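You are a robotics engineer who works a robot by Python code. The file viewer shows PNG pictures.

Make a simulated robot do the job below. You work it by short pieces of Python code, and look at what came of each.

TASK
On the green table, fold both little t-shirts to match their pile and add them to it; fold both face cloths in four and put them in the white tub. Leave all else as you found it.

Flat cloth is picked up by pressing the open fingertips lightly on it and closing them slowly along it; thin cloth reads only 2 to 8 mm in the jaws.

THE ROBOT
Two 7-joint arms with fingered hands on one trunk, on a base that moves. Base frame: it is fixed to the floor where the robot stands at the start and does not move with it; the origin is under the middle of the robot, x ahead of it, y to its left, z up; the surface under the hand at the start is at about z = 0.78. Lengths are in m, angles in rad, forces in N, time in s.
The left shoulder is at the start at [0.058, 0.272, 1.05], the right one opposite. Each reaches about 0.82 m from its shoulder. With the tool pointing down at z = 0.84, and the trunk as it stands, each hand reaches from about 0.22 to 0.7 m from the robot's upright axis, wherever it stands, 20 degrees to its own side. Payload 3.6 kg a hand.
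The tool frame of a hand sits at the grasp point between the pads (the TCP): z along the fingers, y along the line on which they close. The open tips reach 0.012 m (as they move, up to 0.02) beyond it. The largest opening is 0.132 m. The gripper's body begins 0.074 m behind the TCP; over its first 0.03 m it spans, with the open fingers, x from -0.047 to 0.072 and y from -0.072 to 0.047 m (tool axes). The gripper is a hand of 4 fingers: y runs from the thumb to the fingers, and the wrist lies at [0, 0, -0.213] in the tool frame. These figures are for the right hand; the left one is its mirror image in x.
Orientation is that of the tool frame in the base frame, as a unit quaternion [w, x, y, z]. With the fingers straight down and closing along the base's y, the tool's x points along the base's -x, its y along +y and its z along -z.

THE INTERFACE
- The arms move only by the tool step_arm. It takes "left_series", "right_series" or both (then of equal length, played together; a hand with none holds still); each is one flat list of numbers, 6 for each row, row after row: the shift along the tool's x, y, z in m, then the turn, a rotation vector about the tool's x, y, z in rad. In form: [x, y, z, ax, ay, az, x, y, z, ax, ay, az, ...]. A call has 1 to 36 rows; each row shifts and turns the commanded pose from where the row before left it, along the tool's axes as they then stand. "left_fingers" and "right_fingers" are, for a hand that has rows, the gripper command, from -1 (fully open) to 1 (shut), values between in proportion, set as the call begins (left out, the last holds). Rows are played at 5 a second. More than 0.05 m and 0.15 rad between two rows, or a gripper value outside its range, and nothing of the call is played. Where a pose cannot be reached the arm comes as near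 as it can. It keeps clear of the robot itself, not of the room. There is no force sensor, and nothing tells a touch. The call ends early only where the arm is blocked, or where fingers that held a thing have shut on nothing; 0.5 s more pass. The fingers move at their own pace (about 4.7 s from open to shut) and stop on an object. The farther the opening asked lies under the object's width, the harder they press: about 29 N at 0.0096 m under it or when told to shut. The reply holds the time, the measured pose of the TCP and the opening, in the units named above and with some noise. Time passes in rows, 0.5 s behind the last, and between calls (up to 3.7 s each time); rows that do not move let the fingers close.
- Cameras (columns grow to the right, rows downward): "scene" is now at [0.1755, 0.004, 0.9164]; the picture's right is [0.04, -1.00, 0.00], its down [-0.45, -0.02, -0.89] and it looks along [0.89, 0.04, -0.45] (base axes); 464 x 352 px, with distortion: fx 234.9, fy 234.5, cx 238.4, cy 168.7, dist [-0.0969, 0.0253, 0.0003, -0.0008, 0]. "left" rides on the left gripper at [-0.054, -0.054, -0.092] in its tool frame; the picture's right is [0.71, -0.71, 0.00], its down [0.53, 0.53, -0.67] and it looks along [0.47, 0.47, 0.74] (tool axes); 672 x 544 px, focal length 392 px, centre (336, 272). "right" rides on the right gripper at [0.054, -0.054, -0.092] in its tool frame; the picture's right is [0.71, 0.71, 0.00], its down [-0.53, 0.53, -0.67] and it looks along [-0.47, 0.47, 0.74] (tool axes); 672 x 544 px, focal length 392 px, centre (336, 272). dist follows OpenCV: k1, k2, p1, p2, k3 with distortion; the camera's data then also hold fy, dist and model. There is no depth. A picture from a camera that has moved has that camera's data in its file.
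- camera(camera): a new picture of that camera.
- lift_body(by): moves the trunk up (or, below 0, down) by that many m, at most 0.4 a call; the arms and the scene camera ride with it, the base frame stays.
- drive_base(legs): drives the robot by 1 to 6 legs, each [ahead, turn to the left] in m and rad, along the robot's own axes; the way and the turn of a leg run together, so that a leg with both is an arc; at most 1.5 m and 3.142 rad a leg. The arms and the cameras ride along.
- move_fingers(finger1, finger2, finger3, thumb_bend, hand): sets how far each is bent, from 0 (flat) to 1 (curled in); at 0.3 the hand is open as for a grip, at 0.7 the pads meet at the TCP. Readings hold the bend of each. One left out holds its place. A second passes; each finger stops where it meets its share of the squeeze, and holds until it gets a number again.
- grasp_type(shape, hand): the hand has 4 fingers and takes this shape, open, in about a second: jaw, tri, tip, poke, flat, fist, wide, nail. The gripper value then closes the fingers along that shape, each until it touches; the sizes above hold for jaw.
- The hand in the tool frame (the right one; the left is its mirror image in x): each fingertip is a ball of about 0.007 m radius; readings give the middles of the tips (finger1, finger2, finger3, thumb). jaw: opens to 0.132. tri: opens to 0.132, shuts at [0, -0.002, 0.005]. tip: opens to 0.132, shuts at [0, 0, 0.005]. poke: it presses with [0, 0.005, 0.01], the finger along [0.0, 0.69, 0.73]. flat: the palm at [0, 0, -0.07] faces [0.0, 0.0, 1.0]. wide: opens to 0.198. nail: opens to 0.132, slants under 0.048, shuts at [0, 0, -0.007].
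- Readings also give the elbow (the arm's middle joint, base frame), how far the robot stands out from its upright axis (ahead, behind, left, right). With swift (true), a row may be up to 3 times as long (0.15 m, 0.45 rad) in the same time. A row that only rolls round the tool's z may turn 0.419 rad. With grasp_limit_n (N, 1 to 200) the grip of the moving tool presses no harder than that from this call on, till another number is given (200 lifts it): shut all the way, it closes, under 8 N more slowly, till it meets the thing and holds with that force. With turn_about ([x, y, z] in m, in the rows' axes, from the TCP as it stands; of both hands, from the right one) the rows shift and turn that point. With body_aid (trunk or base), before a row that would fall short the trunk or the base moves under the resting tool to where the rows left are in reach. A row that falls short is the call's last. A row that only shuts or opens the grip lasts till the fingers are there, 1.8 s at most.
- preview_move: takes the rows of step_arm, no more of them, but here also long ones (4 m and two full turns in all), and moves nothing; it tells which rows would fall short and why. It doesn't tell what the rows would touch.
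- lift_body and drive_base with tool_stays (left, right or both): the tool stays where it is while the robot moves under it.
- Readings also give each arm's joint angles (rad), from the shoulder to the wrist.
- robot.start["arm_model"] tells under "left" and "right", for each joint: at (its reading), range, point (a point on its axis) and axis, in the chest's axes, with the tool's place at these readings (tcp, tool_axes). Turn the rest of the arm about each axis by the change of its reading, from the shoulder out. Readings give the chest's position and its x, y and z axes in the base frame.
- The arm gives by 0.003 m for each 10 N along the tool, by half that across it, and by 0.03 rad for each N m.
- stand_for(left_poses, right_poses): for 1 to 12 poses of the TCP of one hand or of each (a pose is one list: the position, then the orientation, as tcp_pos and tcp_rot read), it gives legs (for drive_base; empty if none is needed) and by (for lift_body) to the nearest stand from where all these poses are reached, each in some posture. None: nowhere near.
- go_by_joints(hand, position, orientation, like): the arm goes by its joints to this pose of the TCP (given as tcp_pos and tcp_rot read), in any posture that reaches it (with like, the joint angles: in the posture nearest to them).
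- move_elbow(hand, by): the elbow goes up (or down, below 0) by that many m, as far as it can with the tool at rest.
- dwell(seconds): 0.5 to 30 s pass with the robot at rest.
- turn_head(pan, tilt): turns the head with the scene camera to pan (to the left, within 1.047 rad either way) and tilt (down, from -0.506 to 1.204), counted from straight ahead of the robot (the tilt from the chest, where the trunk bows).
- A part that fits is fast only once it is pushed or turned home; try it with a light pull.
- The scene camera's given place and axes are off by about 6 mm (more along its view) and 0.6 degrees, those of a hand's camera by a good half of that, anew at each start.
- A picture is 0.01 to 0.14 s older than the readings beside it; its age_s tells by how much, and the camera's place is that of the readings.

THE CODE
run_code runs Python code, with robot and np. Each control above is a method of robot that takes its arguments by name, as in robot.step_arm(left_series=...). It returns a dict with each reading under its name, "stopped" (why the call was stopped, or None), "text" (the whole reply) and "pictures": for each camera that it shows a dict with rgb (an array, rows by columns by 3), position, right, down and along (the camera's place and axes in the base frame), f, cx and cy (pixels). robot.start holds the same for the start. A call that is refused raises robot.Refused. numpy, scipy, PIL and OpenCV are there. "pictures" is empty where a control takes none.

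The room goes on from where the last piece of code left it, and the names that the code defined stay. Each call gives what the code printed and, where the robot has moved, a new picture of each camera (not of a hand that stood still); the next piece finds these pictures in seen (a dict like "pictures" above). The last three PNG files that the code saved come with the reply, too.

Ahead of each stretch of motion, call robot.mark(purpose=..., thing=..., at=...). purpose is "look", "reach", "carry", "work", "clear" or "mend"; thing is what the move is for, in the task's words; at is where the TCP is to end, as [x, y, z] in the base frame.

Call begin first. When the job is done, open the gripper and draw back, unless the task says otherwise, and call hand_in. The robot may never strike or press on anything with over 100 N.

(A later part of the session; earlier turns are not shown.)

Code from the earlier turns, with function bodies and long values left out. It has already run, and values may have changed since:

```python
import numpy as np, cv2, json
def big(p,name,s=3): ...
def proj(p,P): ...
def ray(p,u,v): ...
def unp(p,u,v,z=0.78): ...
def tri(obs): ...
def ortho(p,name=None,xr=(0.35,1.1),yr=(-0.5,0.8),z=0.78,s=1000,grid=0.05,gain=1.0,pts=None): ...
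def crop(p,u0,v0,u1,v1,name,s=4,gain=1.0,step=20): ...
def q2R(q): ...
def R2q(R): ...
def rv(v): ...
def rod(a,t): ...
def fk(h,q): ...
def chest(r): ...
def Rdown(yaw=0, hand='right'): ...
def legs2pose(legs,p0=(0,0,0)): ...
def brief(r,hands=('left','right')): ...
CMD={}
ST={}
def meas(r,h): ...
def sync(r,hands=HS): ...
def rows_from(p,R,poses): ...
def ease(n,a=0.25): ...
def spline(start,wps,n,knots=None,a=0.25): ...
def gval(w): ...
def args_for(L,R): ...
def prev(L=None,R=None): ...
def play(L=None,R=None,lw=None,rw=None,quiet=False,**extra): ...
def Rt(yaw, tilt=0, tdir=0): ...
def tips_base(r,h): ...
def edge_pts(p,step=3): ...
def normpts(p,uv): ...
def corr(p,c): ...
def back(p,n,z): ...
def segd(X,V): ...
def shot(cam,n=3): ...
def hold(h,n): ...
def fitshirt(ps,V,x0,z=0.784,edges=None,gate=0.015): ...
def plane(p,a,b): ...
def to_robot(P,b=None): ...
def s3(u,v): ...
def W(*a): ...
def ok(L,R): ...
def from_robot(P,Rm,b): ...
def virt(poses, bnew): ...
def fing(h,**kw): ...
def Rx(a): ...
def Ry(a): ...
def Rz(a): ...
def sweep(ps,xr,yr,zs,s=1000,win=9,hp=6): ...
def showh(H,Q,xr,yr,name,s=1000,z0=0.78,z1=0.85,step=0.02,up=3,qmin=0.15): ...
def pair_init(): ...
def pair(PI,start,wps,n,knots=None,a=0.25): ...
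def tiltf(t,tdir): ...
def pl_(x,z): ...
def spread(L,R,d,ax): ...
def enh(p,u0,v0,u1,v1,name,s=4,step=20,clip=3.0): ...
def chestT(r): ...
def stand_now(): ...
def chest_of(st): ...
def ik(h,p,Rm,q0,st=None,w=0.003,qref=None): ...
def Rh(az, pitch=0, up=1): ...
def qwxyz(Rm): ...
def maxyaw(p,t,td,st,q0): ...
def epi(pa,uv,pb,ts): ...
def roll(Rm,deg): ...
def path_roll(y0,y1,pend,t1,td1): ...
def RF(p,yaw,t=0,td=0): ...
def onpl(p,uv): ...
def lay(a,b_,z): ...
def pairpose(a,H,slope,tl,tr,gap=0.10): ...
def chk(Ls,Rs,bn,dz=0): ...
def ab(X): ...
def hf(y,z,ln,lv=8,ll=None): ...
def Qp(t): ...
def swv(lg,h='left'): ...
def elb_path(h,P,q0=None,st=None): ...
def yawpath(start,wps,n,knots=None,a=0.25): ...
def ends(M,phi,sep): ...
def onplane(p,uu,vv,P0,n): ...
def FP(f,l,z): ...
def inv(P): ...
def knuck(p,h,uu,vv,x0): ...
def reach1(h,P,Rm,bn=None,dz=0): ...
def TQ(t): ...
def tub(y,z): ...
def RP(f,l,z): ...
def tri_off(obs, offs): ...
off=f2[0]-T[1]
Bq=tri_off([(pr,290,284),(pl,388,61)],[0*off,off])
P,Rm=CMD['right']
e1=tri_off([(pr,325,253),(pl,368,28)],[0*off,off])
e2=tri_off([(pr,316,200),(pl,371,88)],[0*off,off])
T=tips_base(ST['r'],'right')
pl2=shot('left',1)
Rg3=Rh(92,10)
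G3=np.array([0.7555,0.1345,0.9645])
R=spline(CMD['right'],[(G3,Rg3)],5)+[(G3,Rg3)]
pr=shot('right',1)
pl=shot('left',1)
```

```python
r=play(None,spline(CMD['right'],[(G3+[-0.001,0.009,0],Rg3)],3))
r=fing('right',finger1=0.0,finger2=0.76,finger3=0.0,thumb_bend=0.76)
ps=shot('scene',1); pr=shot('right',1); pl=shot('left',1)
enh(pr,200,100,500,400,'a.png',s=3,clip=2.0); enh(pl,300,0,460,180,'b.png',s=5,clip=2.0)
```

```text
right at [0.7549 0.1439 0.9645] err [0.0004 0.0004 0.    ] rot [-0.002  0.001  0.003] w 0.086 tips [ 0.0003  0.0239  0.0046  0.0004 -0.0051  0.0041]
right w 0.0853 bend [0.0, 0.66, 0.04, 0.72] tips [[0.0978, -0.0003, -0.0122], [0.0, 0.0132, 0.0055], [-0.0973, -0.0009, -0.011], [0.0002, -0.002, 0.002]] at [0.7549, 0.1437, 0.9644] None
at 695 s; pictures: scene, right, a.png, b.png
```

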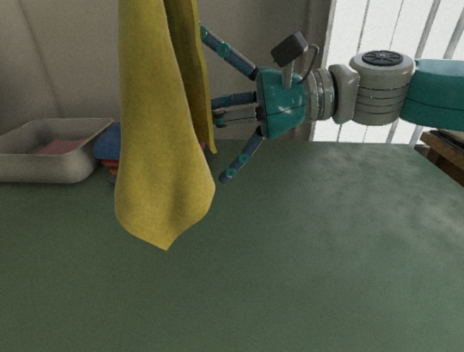

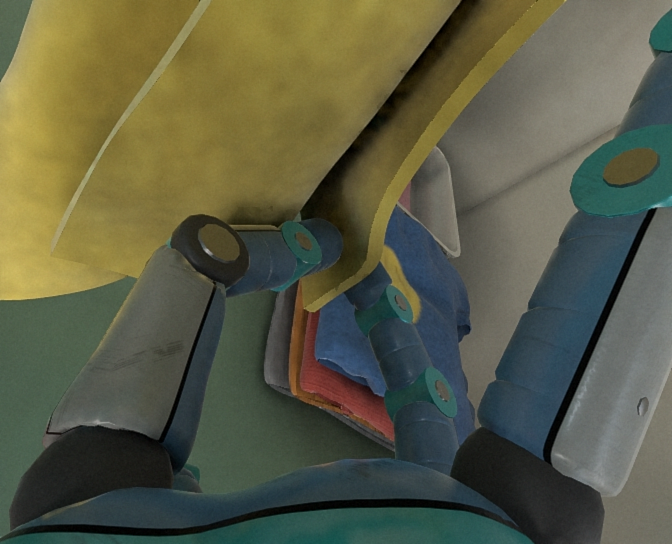

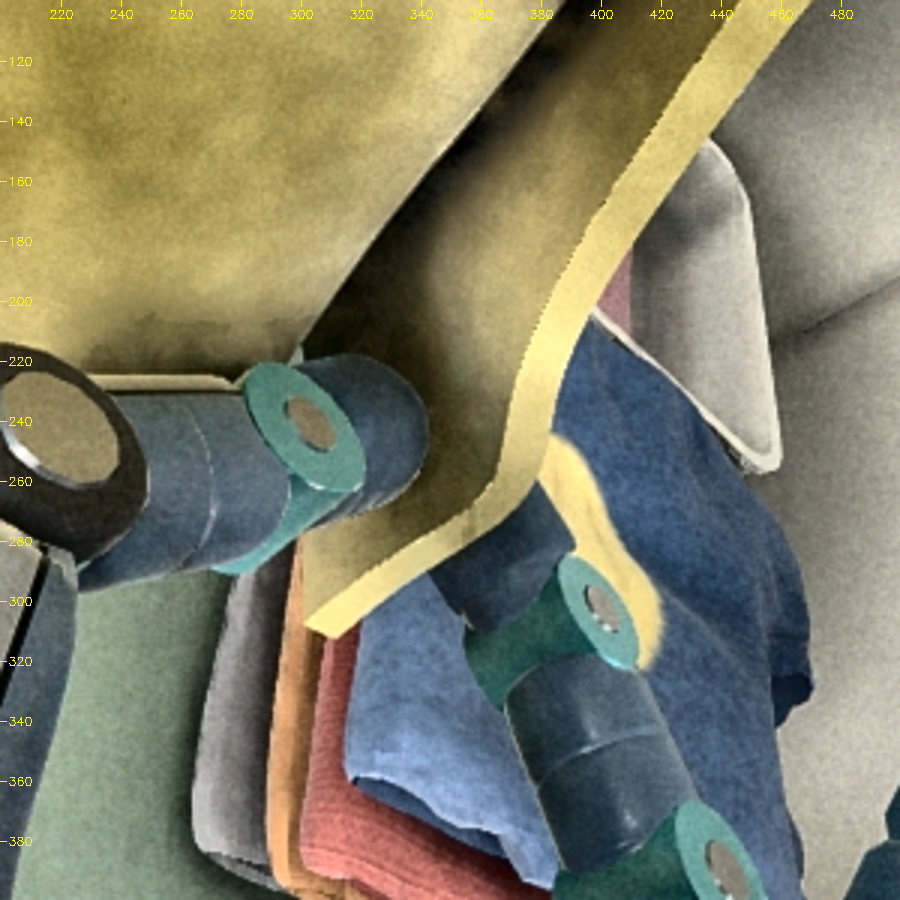

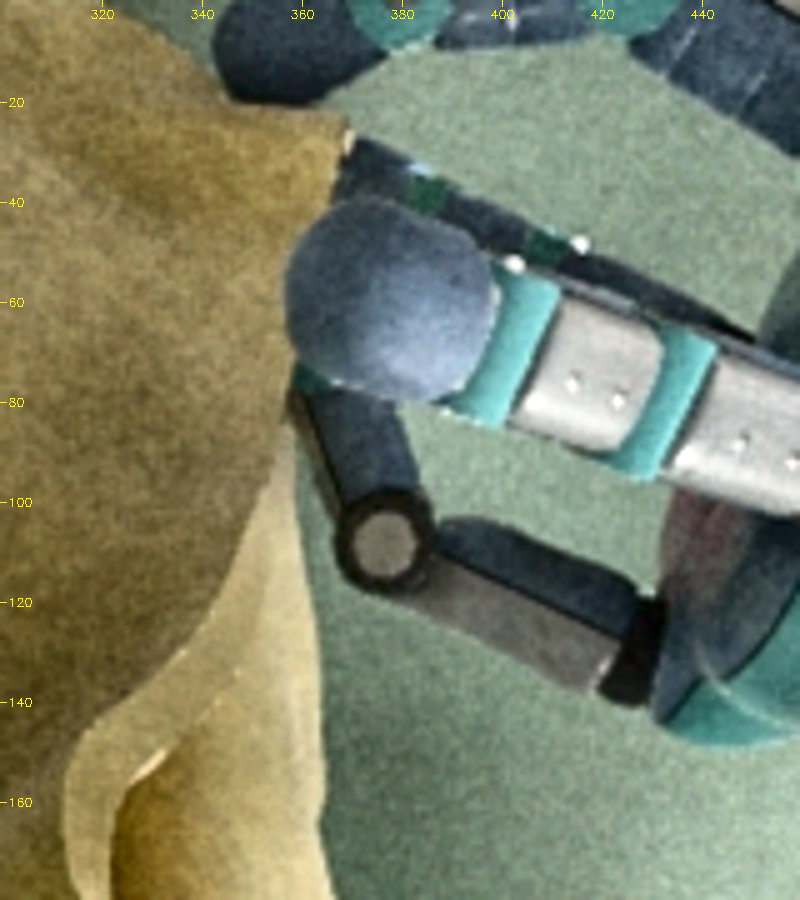

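```python
b=ST['r']['robot x, y, heading']; O=np.array([b[0],b[1],0.]); fw=np.array([np.cos(b[2]),np.sin(b[2]),0]); u=np.array([-fw[1],fw[0],0]); hd=np.degrees(b[2])
M=FP(0.40,-0.025,1.075); sep=0.219
robot.mark(purpose='work',thing='yellow face cloth, spread it between both hands',at=ends(M,0,sep)[1].tolist())
m0=(CMD['left'][0]+CMD['right'][0])/2
l1,r1=ends(m0*0.65+M*0.35+[0,0,0.005],60,0.206); l2,r2=ends(m0*0.28+M*0.72,29,0.208); l3,r3=ends(M,0,sep)
l1=l1-fw*0.015; r1=r1+fw*0.015
K=[0,0.36,0.7,1]
L=spline(CMD['left'],[(l1,Rt(hd+92,6,hd)),(l2,Rt(hd+42,8,hd)),(l3,Rt(hd+6,10,hd))],28,knots=K,a=0.15)
R=spline(CMD['right'],[(r1,Rt(hd,54,hd+90)),(r2,Rt(hd,27,hd+78)),(r3,Rt(hd,10,hd))],28,knots=K,a=0.15)
print([round(float(np.linalg.norm(a[0]-b_[0])),3) for a,b_ in zip(L,R)][::3])
g=ok(L,R); print(g)
if g[0]:
    r=play(L,R); brief(r)
    ps=shot('scene',2); pl=shot('left',2); pr=shot('right',2); big(ps,'a.png',2)
```

```text
[0.208, 0.207, 0.206, 0.207, 0.208, 0.206, 0.208, 0.211, 0.216, 0.219]
(True, 'every row is in reach')
left at [0.7071 0.164  1.0755] err [-0.0001  0.0005  0.0005] rot [-0.004 -0.001 -0.001] w 0.085 tips [-0.0004  0.01    0.0052  0.001  -0.0041  0.0031]
right at [ 0.7119 -0.0545  1.0754] err [0.0001 0.001  0.0004] rot [-0.002 -0.001  0.002] w 0.0853 tips [ 0.0004  0.0114  0.006   0.0002 -0.002   0.002 ]
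t 702.3 stopped None base [0.3091, 0.0706, 0.021] chest [0.3142, 0.0721, 1.1598] out [0.44, 0.26, 0.43, 0.44]
  left [0.7071, 0.164, 1.0755] [0.066, 0.659, 0.747, 0.058] w 0.085 bend [0.0, 0.68, 0.0, 0.69] q [1.991, 0.826, -1.518, 1.958, -1.306, 1.353, -1.532] elb [0.6069, 0.4427, 1.332]
  right [0.7119, -0.0545, 1.0754] [0.062, 0.696, 0.712, 0.062] w 0.0853 bend [0.0, 0.66, 0.04, 0.71] q [2.374, 0.904, -2.04, 2.042, 2.07, -0.997, 1.279] elb [0.559, -0.289, 1.4121]
at 705 s; pictures: scene, right, left, a.png
```

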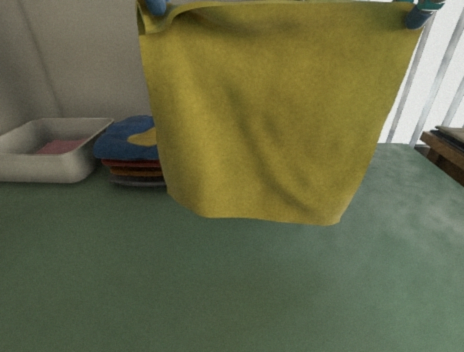

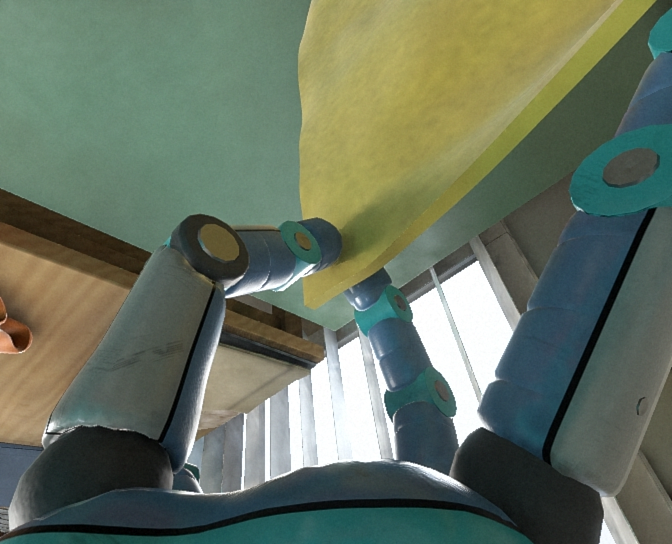

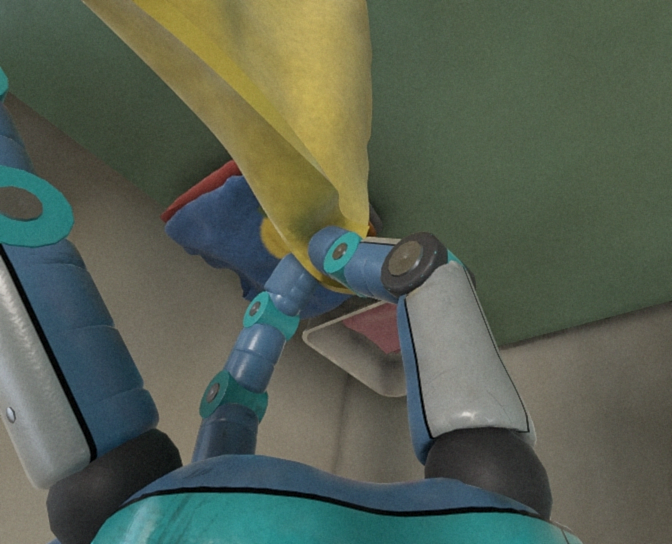

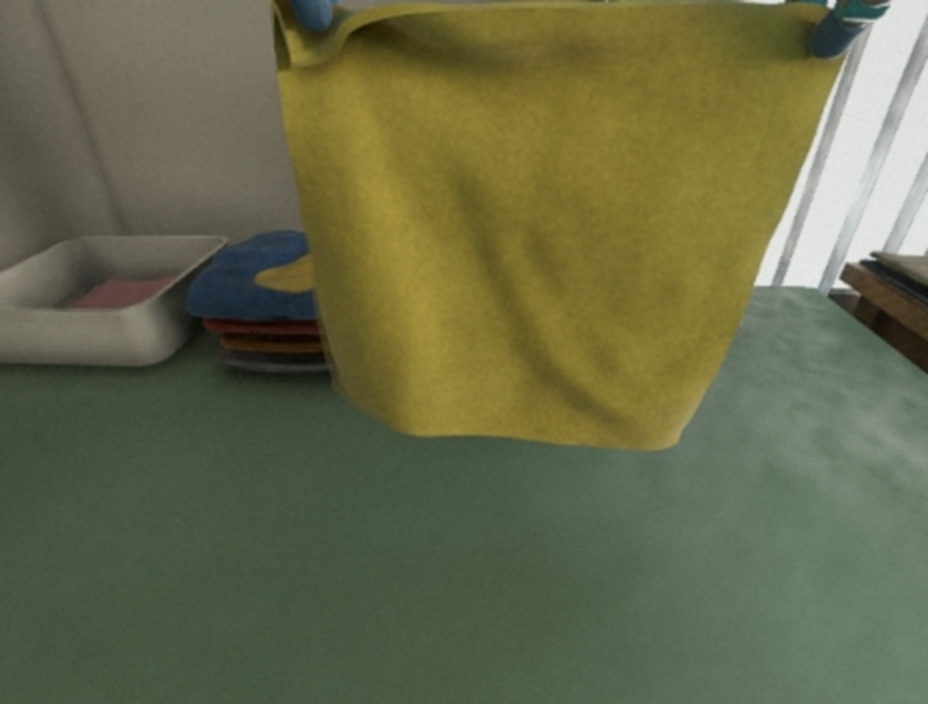

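```python
for off_ in (-0.02,0,0.02,0.04):
    P0=M+fw*off_
    print(off_,[inv(onplane(ps,a,b_,P0,fw)).round(3).tolist() for a,b_ in [(167,195),(207,217),(250,219),(333,225),(140,35),(423,28)]])
print('B in tool',CMD['right'][1].T@(onplane(pr,306,309,CMD['right'][0]+CMD['right'][1][:,1]*0.002,CMD['right'][1][:,1])-CMD['right'][0]))
enh(ps,120,0,260,70,'a.png',s=8,step=10,clip=2); enh(pl,180,100,440,330,'b.png',s=4,clip=2)
```

```text
-0.02 [[0.38, 0.096, 0.884], [0.38, 0.051, 0.852], [0.38, -0.002, 0.852], [0.38, -0.107, 0.846], [0.38, 0.096, 1.051], [0.38, -0.132, 1.062]]
0 [[0.4, 0.105, 0.868], [0.4, 0.055, 0.832], [0.4, -0.003, 0.832], [0.4, -0.117, 0.826], [0.4, 0.104, 1.05], [0.4, -0.145, 1.063]]
0.02 [[0.42, 0.114, 0.851], [0.42, 0.059, 0.813], [0.42, -0.004, 0.813], [0.42, -0.128, 0.806], [0.42, 0.113, 1.05], [0.42, -0.158, 1.064]]
0.04 [[0.44, 0.122, 0.835], [0.44, 0.064, 0.794], [0.44, -0.005, 0.793], [0.44, -0.138, 0.786], [0.44, 0.121, 1.049], [0.44, -0.171, 1.064]]
B in tool [-0.0073  0.002  -0.0129]
at 705 s; pictures: a.png, b.png
```

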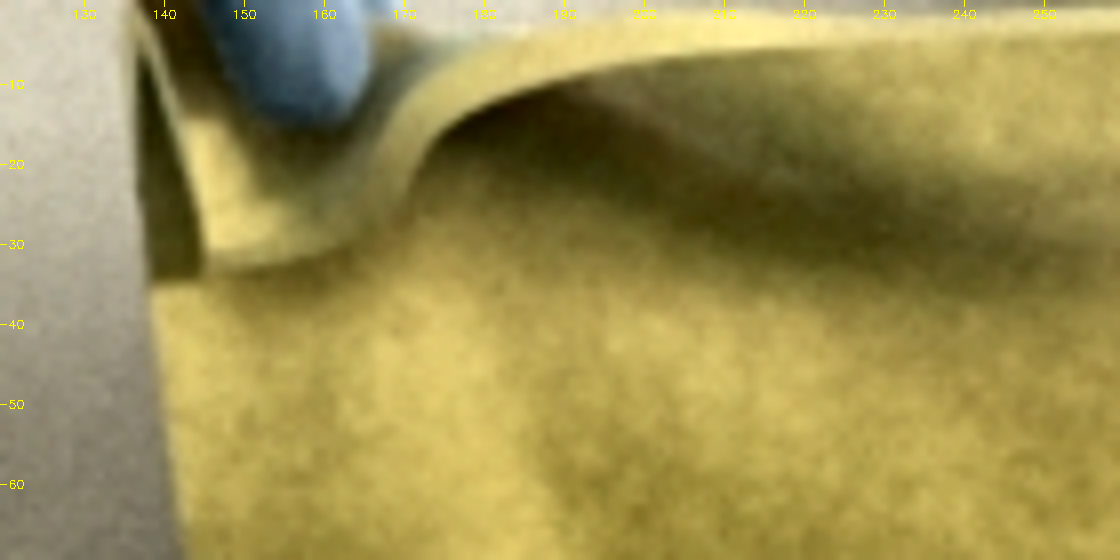

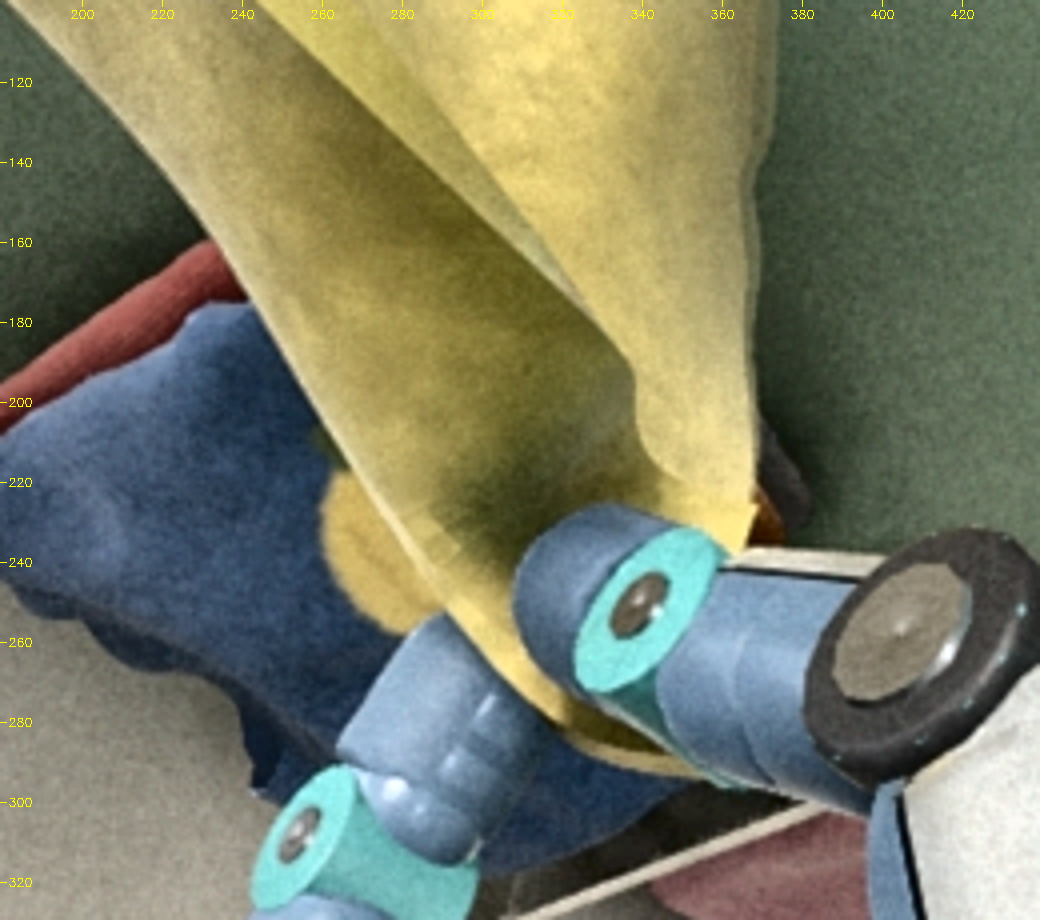

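```python
lL,lR=0.089,-0.139
robot.mark(purpose='work',thing='yellow face cloth, lay its lower half and fold it in two',at=FP(0.295,lL,0.895).tolist())
K=[0,0.22,0.36,0.7,1]
L=spline(CMD['left'],[(FP(0.44,lL,1.04),Rt(hd+4,10,hd)),(FP(0.434,lL,1.008),Rt(hd+4,10,hd)),(FP(0.362,lL,0.943),Rt(hd+4,8,hd)),(FP(0.298,lL,0.893),Rt(hd+4,0,hd))],22,knots=K,a=0.2)
R=spline(CMD['right'],[(FP(0.44,lR,1.057),Rt(hd,10,hd)),(FP(0.434,lR,1.026),Rt(hd,10,hd)),(FP(0.36,lR,0.958),Rt(hd,8,hd)),(FP(0.294,lR,0.908),Rt(hd,0,hd))],22,knots=K,a=0.2)
g=ok(L,R); print(g)
L2=spline(L[-1],[(FP(0.40,lL,0.815),Rt(hd,-15,hd))],8); R2=spline(R[-1],[(FP(0.42,lR,0.808),Rt(hd,-36,hd))],8)
print(ok(L+L2,R+R2))
if g[0]:
    r=play(L,R); brief(r)
    ps=shot('scene',4); pl=shot('left',3); pr=shot('right',3); big(ps,'a.png',2)
```

```text
(True, 'every row is in reach')
(True, 'every row is in reach')
left at [0.6048 0.1654 0.8931] err [-0.0004 -0.0004  0.0001] rot [-0.001 -0.001  0.001] w 0.085 tips [-0.0004  0.01    0.0052  0.001  -0.0041  0.0031]
right at [ 0.6062 -0.0626  0.9076] err [ 0.0002 -0.0004 -0.0004] rot [-0.003 -0.006  0.002] w 0.0853 tips [ 0.0004  0.0114  0.006  -0.0003 -0.0025  0.0015]
t 711.5 stopped None base [0.3091, 0.0706, 0.021] chest [0.3141, 0.0718, 1.1597] out [0.41, 0.26, 0.42, 0.38]
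  left [0.6048, 0.1654, 0.8931] [0.001, 0.674, 0.739, 0.0] w 0.085 bend [0.0, 0.68, 0.0, 0.69] q [1.695, 0.66, -1.717, 2.208, -1.655, 1.136, -1.194] elb [0.648, 0.4241, 1.2311]
  right [0.6062, -0.0626, 0.9076] [0.003, 0.699, 0.715, 0.001] w 0.0853 bend [0.0, 0.66, 0.04, 0.71] q [2.155, 0.658, -2.215, 2.325, 1.618, -0.635, 1.822] elb [0.621, -0.234, 1.354]
at 716 s; pictures: scene, right, left, a.png
```

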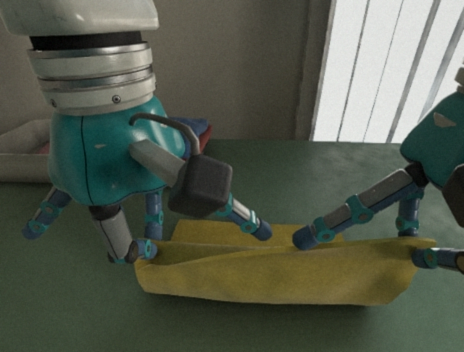

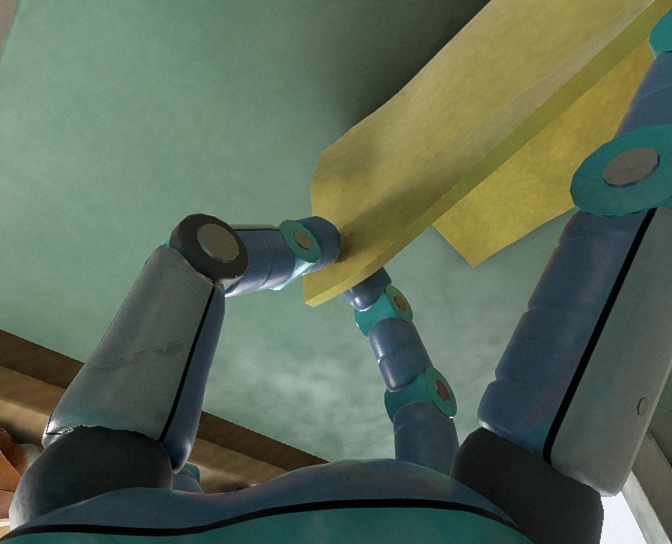

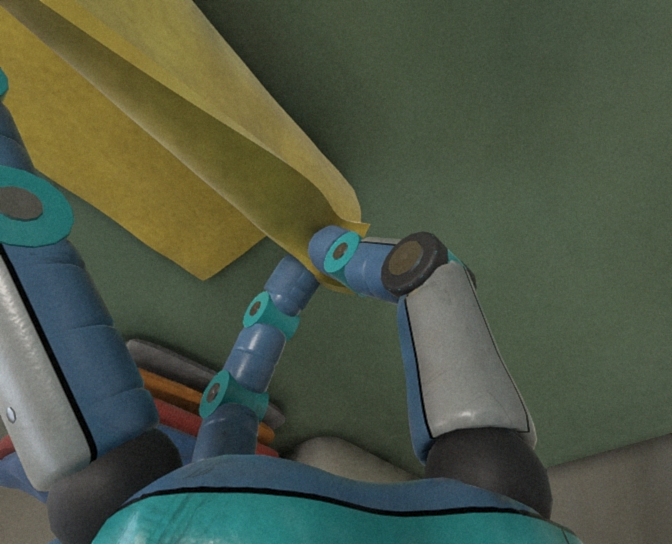

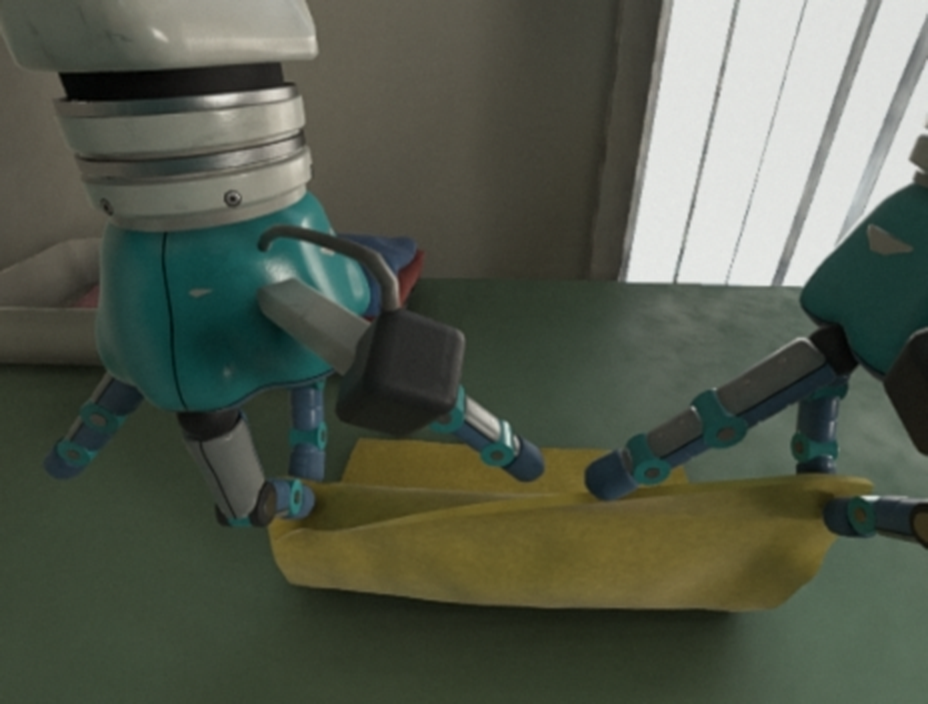

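```python
print('L',inv(unp(pl,204,280,0.785)),inv(unp(ps,179,219,0.785)),tri([(pl,204,280),(ps,179,219)]))
print('R',inv(unp(pr,474,267,0.785)))
for uv in [(100,212),(40,175),(268,238)]: print('pl',inv(unp(pl,*uv,0.785)).round(3))
for uv in [(530,232),(575,207),(434,227)]: print('pr',inv(unp(pr,*uv,0.785)).round(3))
for uv in [(210,220),(280,224),(343,235)]: print('ps',inv(unp(ps,*uv,0.785)).round(3))
```

```text
L [0.4349 0.1112 0.785 ] [0.4411 0.1104 0.785 ] (array([0.6214, 0.1381, 0.912 ]), [array([0.6, 1.4]), array([0.4, 0.3])])
R [ 0.4456 -0.1426  0.785 ]
pl [0.437 0.035 0.785]
pl [0.439 0.    0.785]
pl [0.373 0.116 0.785]
pr [ 0.445 -0.1    0.785]
pr [ 0.447 -0.07   0.785]
pr [ 0.396 -0.142  0.785]
ps [0.442 0.06  0.785]
ps [ 0.44  -0.053  0.785]
ps [ 0.42  -0.149  0.785]
at 716 s; pictures: none, as the robot has not moved
```

```python
robot.mark(purpose='work',thing='yellow face cloth, first fold',at=FP(0.393,0.095,0.82).tolist())
K=[0,0.5,1]
L=spline(CMD['left'],[(FP(0.352,0.093,0.868),Rt(hd+4,-8,hd)),(FP(0.393,0.095,0.819),Rt(hd+4,-16,hd))],13,knots=K,a=0.3)
R=spline(CMD['right'],[(FP(0.365,-0.135,0.87),Rt(hd,-18,hd)),(FP(0.42,-0.133,0.812),Rt(hd,-36,hd))],13,knots=K,a=0.3)
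g=ok(L,R); print(g)
if g[0]:
    r=play(L,R); brief(r)
    ps=shot('scene',4); pl=shot('left',3); pr=shot('right',3); big(ps,'a.png',2)
    enh(pl,180,20,540,380,'b.png',s=3,clip=2); enh(pr,130,20,490,380,'c.png',s=3,clip=2)
```

```text
(True, 'every row is in reach')
left at [0.7    0.1733 0.819 ] err [-0.     -0.0005  0.    ] rot [-0.002 -0.006  0.001] w 0.085 tips [-0.0004  0.01    0.0052  0.001  -0.0041  0.0031]
right at [ 0.7314 -0.0532  0.8117] err [-0.0004  0.0004 -0.0003] rot [ 0.002 -0.004  0.004] w 0.0857 tips [-0.001   0.0101  0.0045  0.0004 -0.0051  0.0031]
t 720.3 stopped None base [0.3091, 0.0706, 0.021] chest [0.3137, 0.0718, 1.1679] out [0.6, 0.26, 0.4, 0.36]
  left [0.7, 0.1733, 0.819] [-0.098, 0.668, 0.732, -0.095] w 0.085 bend [0.0, 0.68, 0.0, 0.69] q [1.454, 0.543, -1.702, 1.532, -1.335, 1.203, -1.894] elb [0.653, 0.4131, 1.1541]
  right [0.7314, -0.0532, 0.8117] [-0.215, 0.664, 0.681, -0.219] w 0.0857 bend [0.0, 0.67, 0.04, 0.68] q [1.484, 0.382, -1.95, 0.983, 2.356, -1.443, 0.628] elb [0.6692, -0.2081, 1.1431]
at 725 s; pictures: scene, right, left, a.png, b.png, c.png
```

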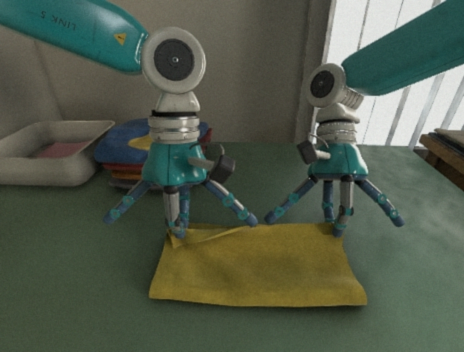

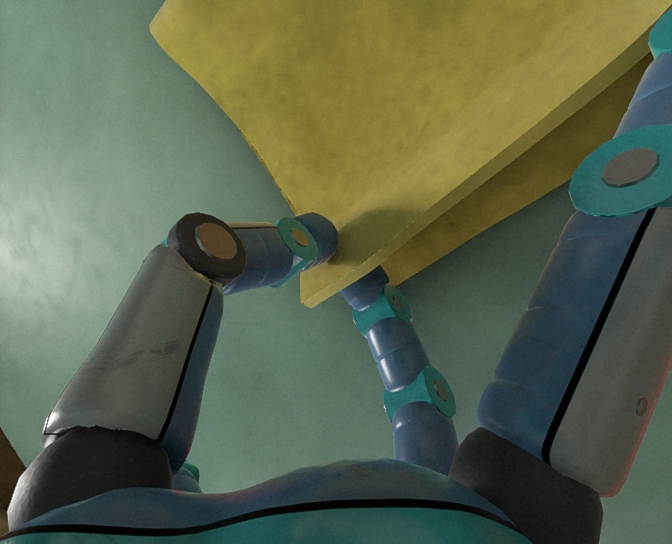

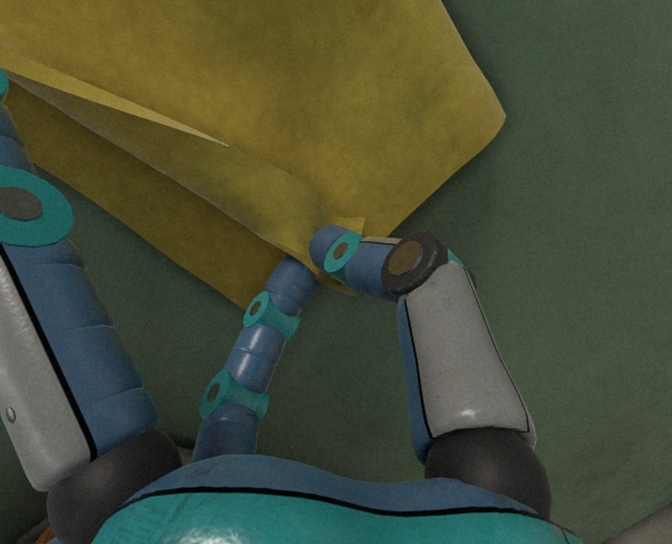

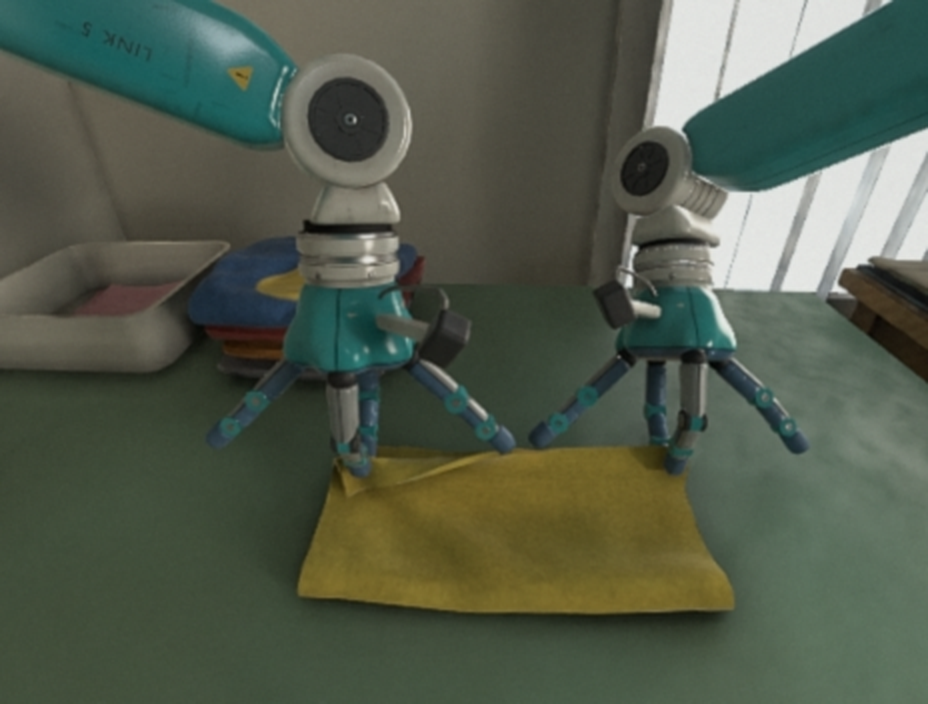

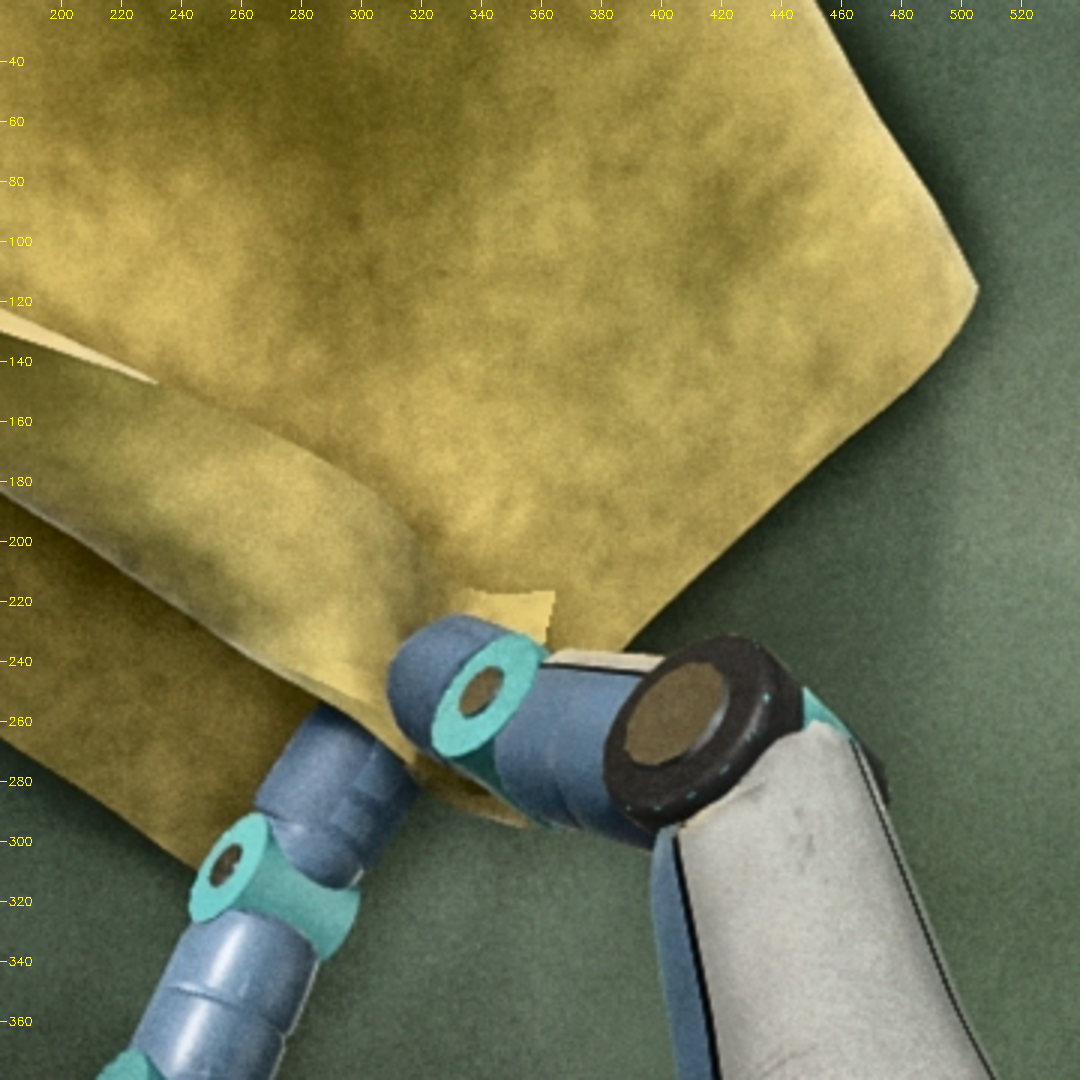

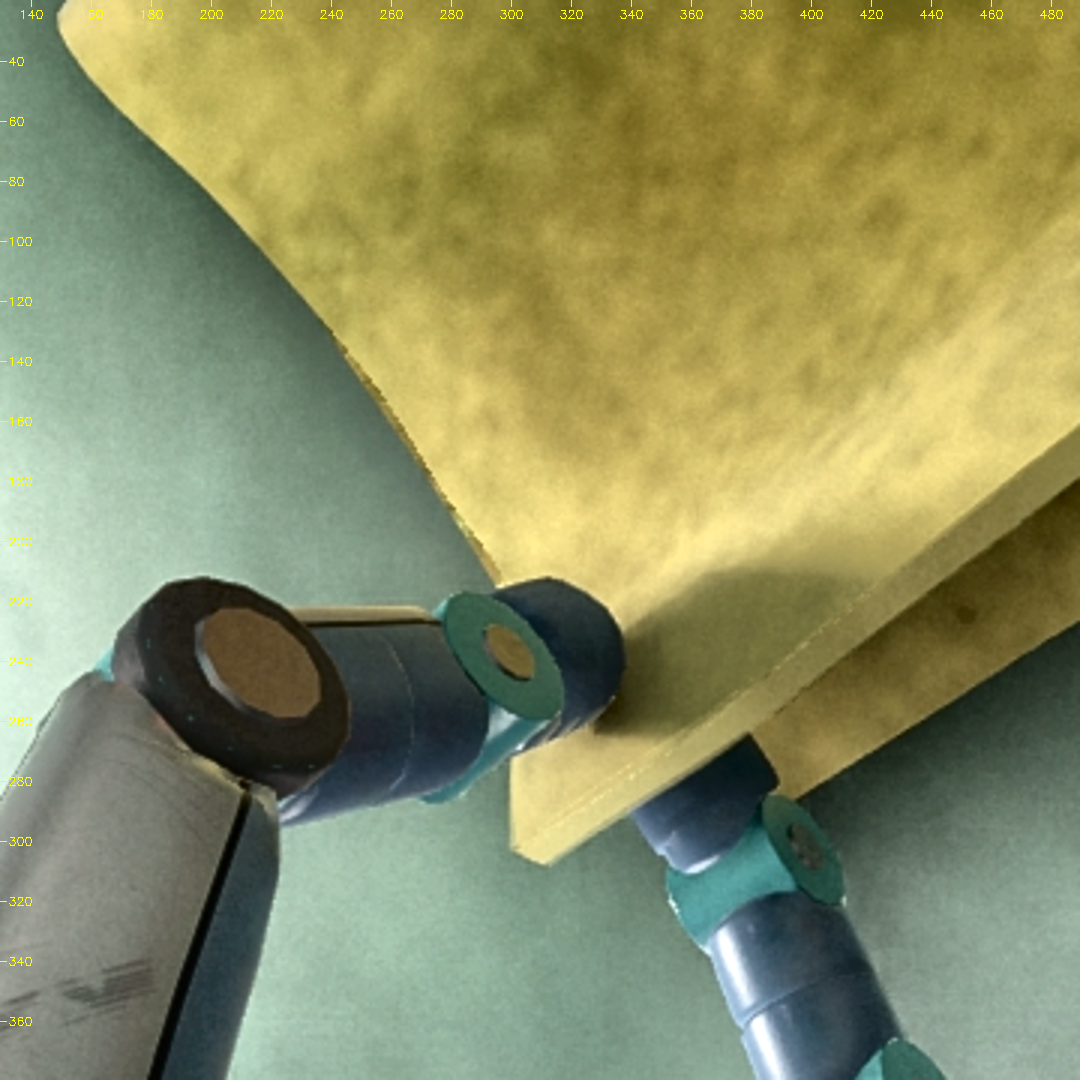

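```python
print('fold L',inv(unp(pl,506,116,0.788)).round(3),inv(unp(ps,149.5,297,0.788)).round(3),'fold R',inv(unp(pr,149,25,0.79)).round(3),inv(unp(ps,367,304,0.788)).round(3),'mid',inv(unp(ps,260,306,0.788)).round(3))
print('lower edge',[inv(unp(pl,*uv,0.785)).round(3).tolist() for uv in [(243,308),(180,268),(75,198)]],[inv(unp(pr,*uv,0.785)).round(3).tolist() for uv in [(394,285),(490,227),(575,182)]])
```

```text
fold L [0.312 0.117 0.788] [0.312 0.115 0.788] fold R [ 0.306 -0.147  0.79 ] [ 0.315 -0.147  0.788] mid [ 0.31  -0.018  0.788]
lower edge [[0.439, 0.103, 0.785], [0.44, 0.072, 0.785], [0.44, 0.031, 0.785]] [[0.439, -0.129, 0.785], [0.44, -0.092, 0.785], [0.443, -0.067, 0.785]]
at 725 s; pictures: none, as the robot has not moved
```

```python
robot.mark(purpose='clear',thing='yellow face cloth, first fold',at=FP(0.40,0.11,0.885).tolist())
K=[0,0.2,0.55,1]
L=spline(CMD['left'],[(FP(0.394,0.095,0.825),Rt(hd+4,-16,hd)),(FP(0.398,0.098,0.855),Rt(hd+4,-10,hd)),(FP(0.385,0.11,0.885),Rt(hd+4,-2,hd))],12,knots=K,a=0.4)
R=spline(CMD['right'],[(FP(0.423,-0.133,0.8135),Rt(hd,-36,hd)),(FP(0.446,-0.137,0.826),Rt(hd,-26,hd)),(FP(0.43,-0.165,0.885),Rt(hd+18,-6,hd))],12,knots=K,a=0.4)
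L=[CMD['left']]*5+L; R=[CMD['right']]*5+R
g=ok(L,R); print(g)
if g[0]:
    r=play(L,R,lw=0.052,rw=0.03); brief(r)
    ps=shot('scene',4); pl=shot('left',3); pr=shot('right',3); big(ps,'a.png',2)
    ortho(ps,'b.png',xr=(0.54,0.84),yr=(-0.14,0.24),z=0.789,s=2400,gain=1.5,grid=0.02)
```

```text
(True, 'every row is in reach')
left at [0.6914 0.1884 0.886 ] err [-0.0003 -0.0003  0.001 ] rot [-0.001 -0.001 -0.   ] w 0.053 tips [-0.0002  0.0337  0.0053 -0.0004 -0.0336  0.0059]
right at [ 0.7426 -0.0853  0.8844] err [ 0.0001  0.     -0.0006] rot [ 0.004 -0.003 -0.001] w 0.032 tips [ 0.0001  0.0219  0.0049 -0.0004 -0.0222  0.0055]
t 730.8 stopped None base [0.3091, 0.0706, 0.021] chest [0.3136, 0.0721, 1.1684] out [0.5, 0.26, 0.44, 0.44]
  left [0.6914, 0.1884, 0.886] [-0.012, 0.674, 0.738, -0.012] w 0.053 bend [0.05, 0.54, 0.03, 0.54] q [1.613, 0.712, -1.707, 1.909, -1.539, 1.147, -1.588] elb [0.644, 0.447, 1.22]
  right [0.7426, -0.0853, 0.8844] [-0.042, 0.579, 0.814, -0.029] w 0.032 bend [0.04, 0.61, 0.06, 0.61] q [1.798, 0.75, -2.028, 1.737, 1.95, -0.944, 0.775] elb [0.6492, -0.2879, 1.27]
at 731 s; pictures: scene, right, left, a.png, b.png
```

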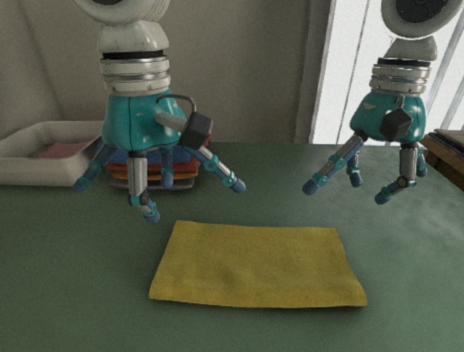

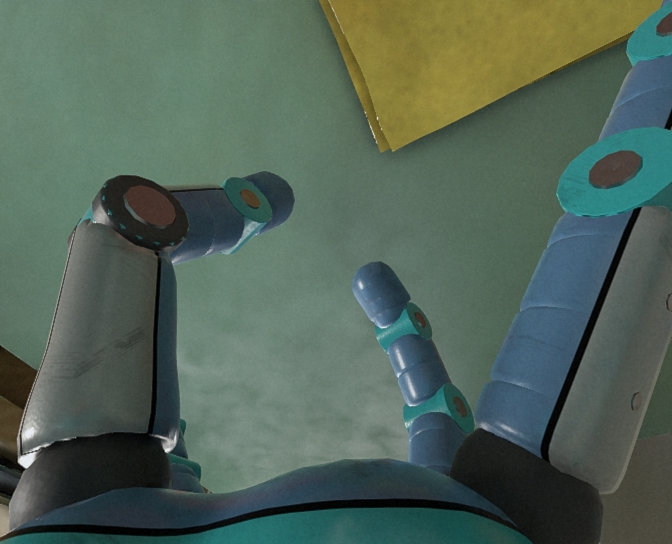

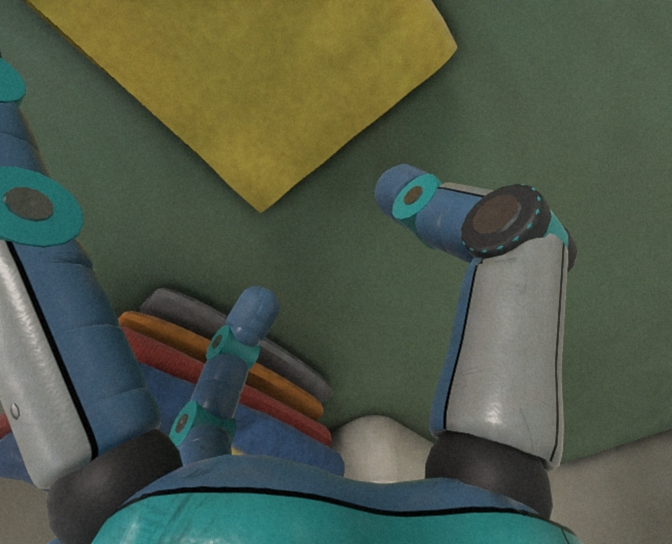

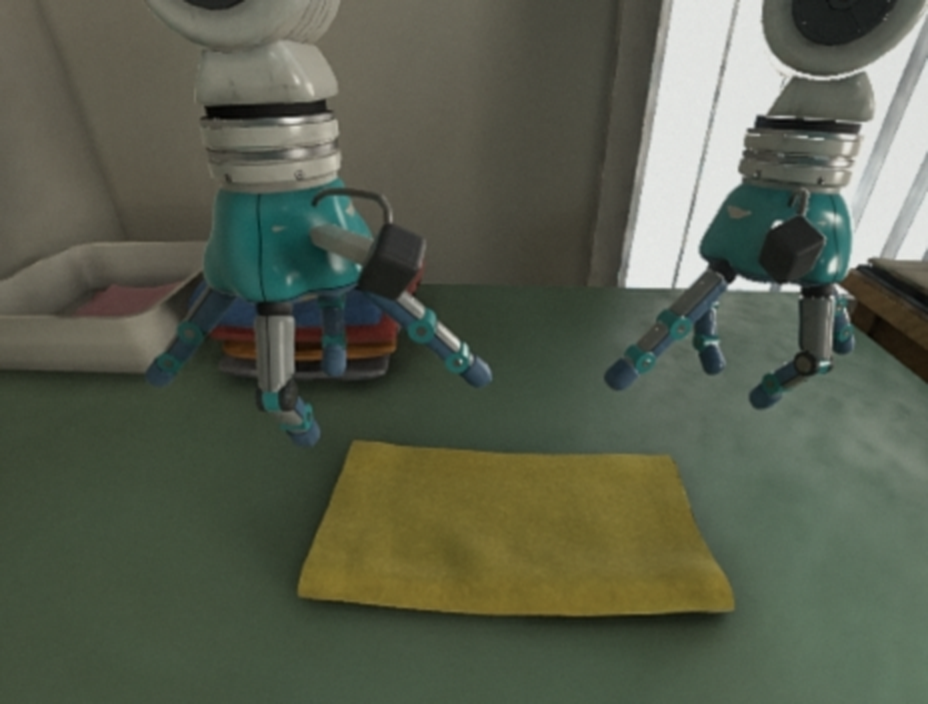

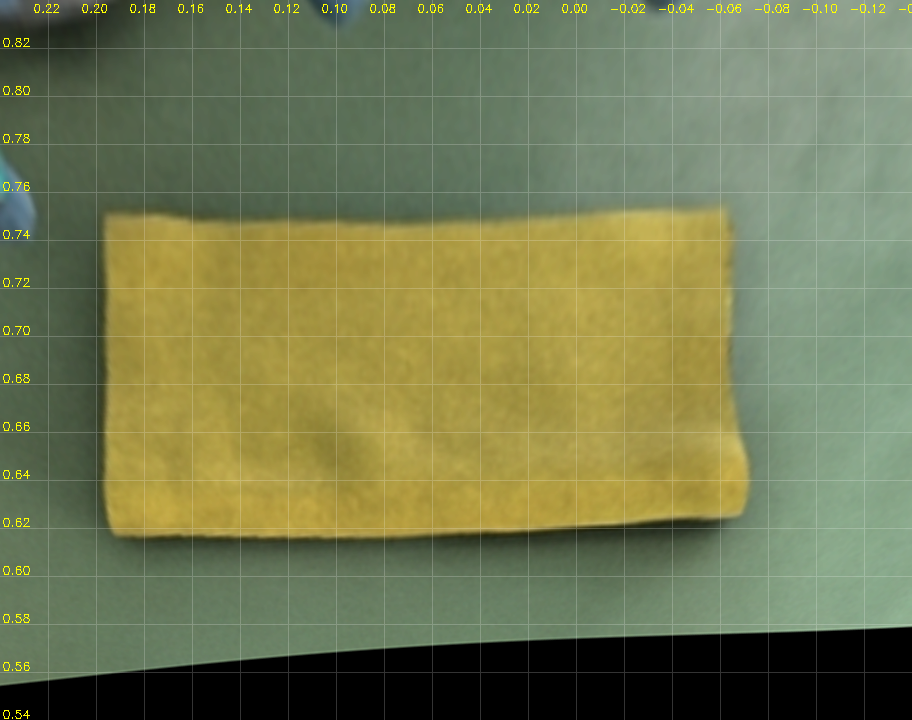

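```python
print('left edge',[unp(pl,a,b_,0.788).round(3) for a,b_ in [(261,212),(360,130),(457,47)]],'right edge',[unp(pr,a,b_,0.786).round(3) for a,b_ in [(382,152),(345,70),(320,0)]])
gR=np.array([0.688,-0.042,0.7925]); QR=Rt(91,3,91)
robot.mark(purpose='reach',thing='yellow face cloth, short edge',at=gR.tolist())
R=spline(CMD['right'],[((0.71,-0.065,0.865),Rt(60)),(gR+[0,-0.003,0.04],QR)],14,a=0.2)
L=spline(CMD['left'],[((0.68,0.27,0.895),Rt(48)),((0.675,0.35,0.90),Rt(91))],14,a=0.2)
g=ok(L,R); print(g,elb_path('left',L)[-1][0])
if g[0]:
    r=play(L,R,lw=0.037,rw=0.036); brief(r)
    pr=shot('right',3); ortho(pr,'b.png',xr=(0.58,0.80),yr=(-0.12,0.12),z=0.786,s=3200,gain=1.2,grid=0.02)
```

```text
left edge [array([0.744, 0.196, 0.788]), array([0.672, 0.196, 0.788]), array([0.617, 0.194, 0.788])] right edge [array([ 0.754, -0.065,  0.786]), array([ 0.713, -0.066,  0.786]), array([ 0.685, -0.064,  0.786])]
(True, 'every row is in reach') [0.5507 0.5749 1.2462]
left at [0.6743 0.3498 0.9001] err [-0.0007 -0.0002  0.0001] rot [ 0.004  0.    -0.001] w 0.0374 tips [-0.0001  0.0251  0.0048  0.0002 -0.0249  0.005 ]
right at [ 0.6876 -0.0448  0.8325] err [-0.0004  0.0002  0.    ] rot [-0.002  0.001  0.005] w 0.0374 tips [ 0.0001  0.025   0.0053 -0.0005 -0.0252  0.0043]
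t 734.1 stopped None base [0.3091, 0.0706, 0.021] chest [0.3138, 0.0719, 1.1671] out [0.48, 0.26, 0.58, 0.41]
  left [0.6743, 0.3498, 0.9001] [0.0, -0.008, 1.0, 0.002] w 0.0374 bend [0.07, 0.59, 0.05, 0.58] q [1.569, 1.23, -1.782, 2.164, -1.611, 1.108, -0.353] elb [0.5539, 0.5781, 1.245]
  right [0.6876, -0.0448, 0.8325] [-0.001, -0.011, 1.0, 0.025] w 0.0374 bend [0.04, 0.59, 0.06, 0.59] q [1.745, 0.651, -2.061, 1.939, 1.555, -0.763, -0.01] elb [0.6611, -0.2648, 1.245]
at 734 s; pictures: scene, right, left, b.png
```

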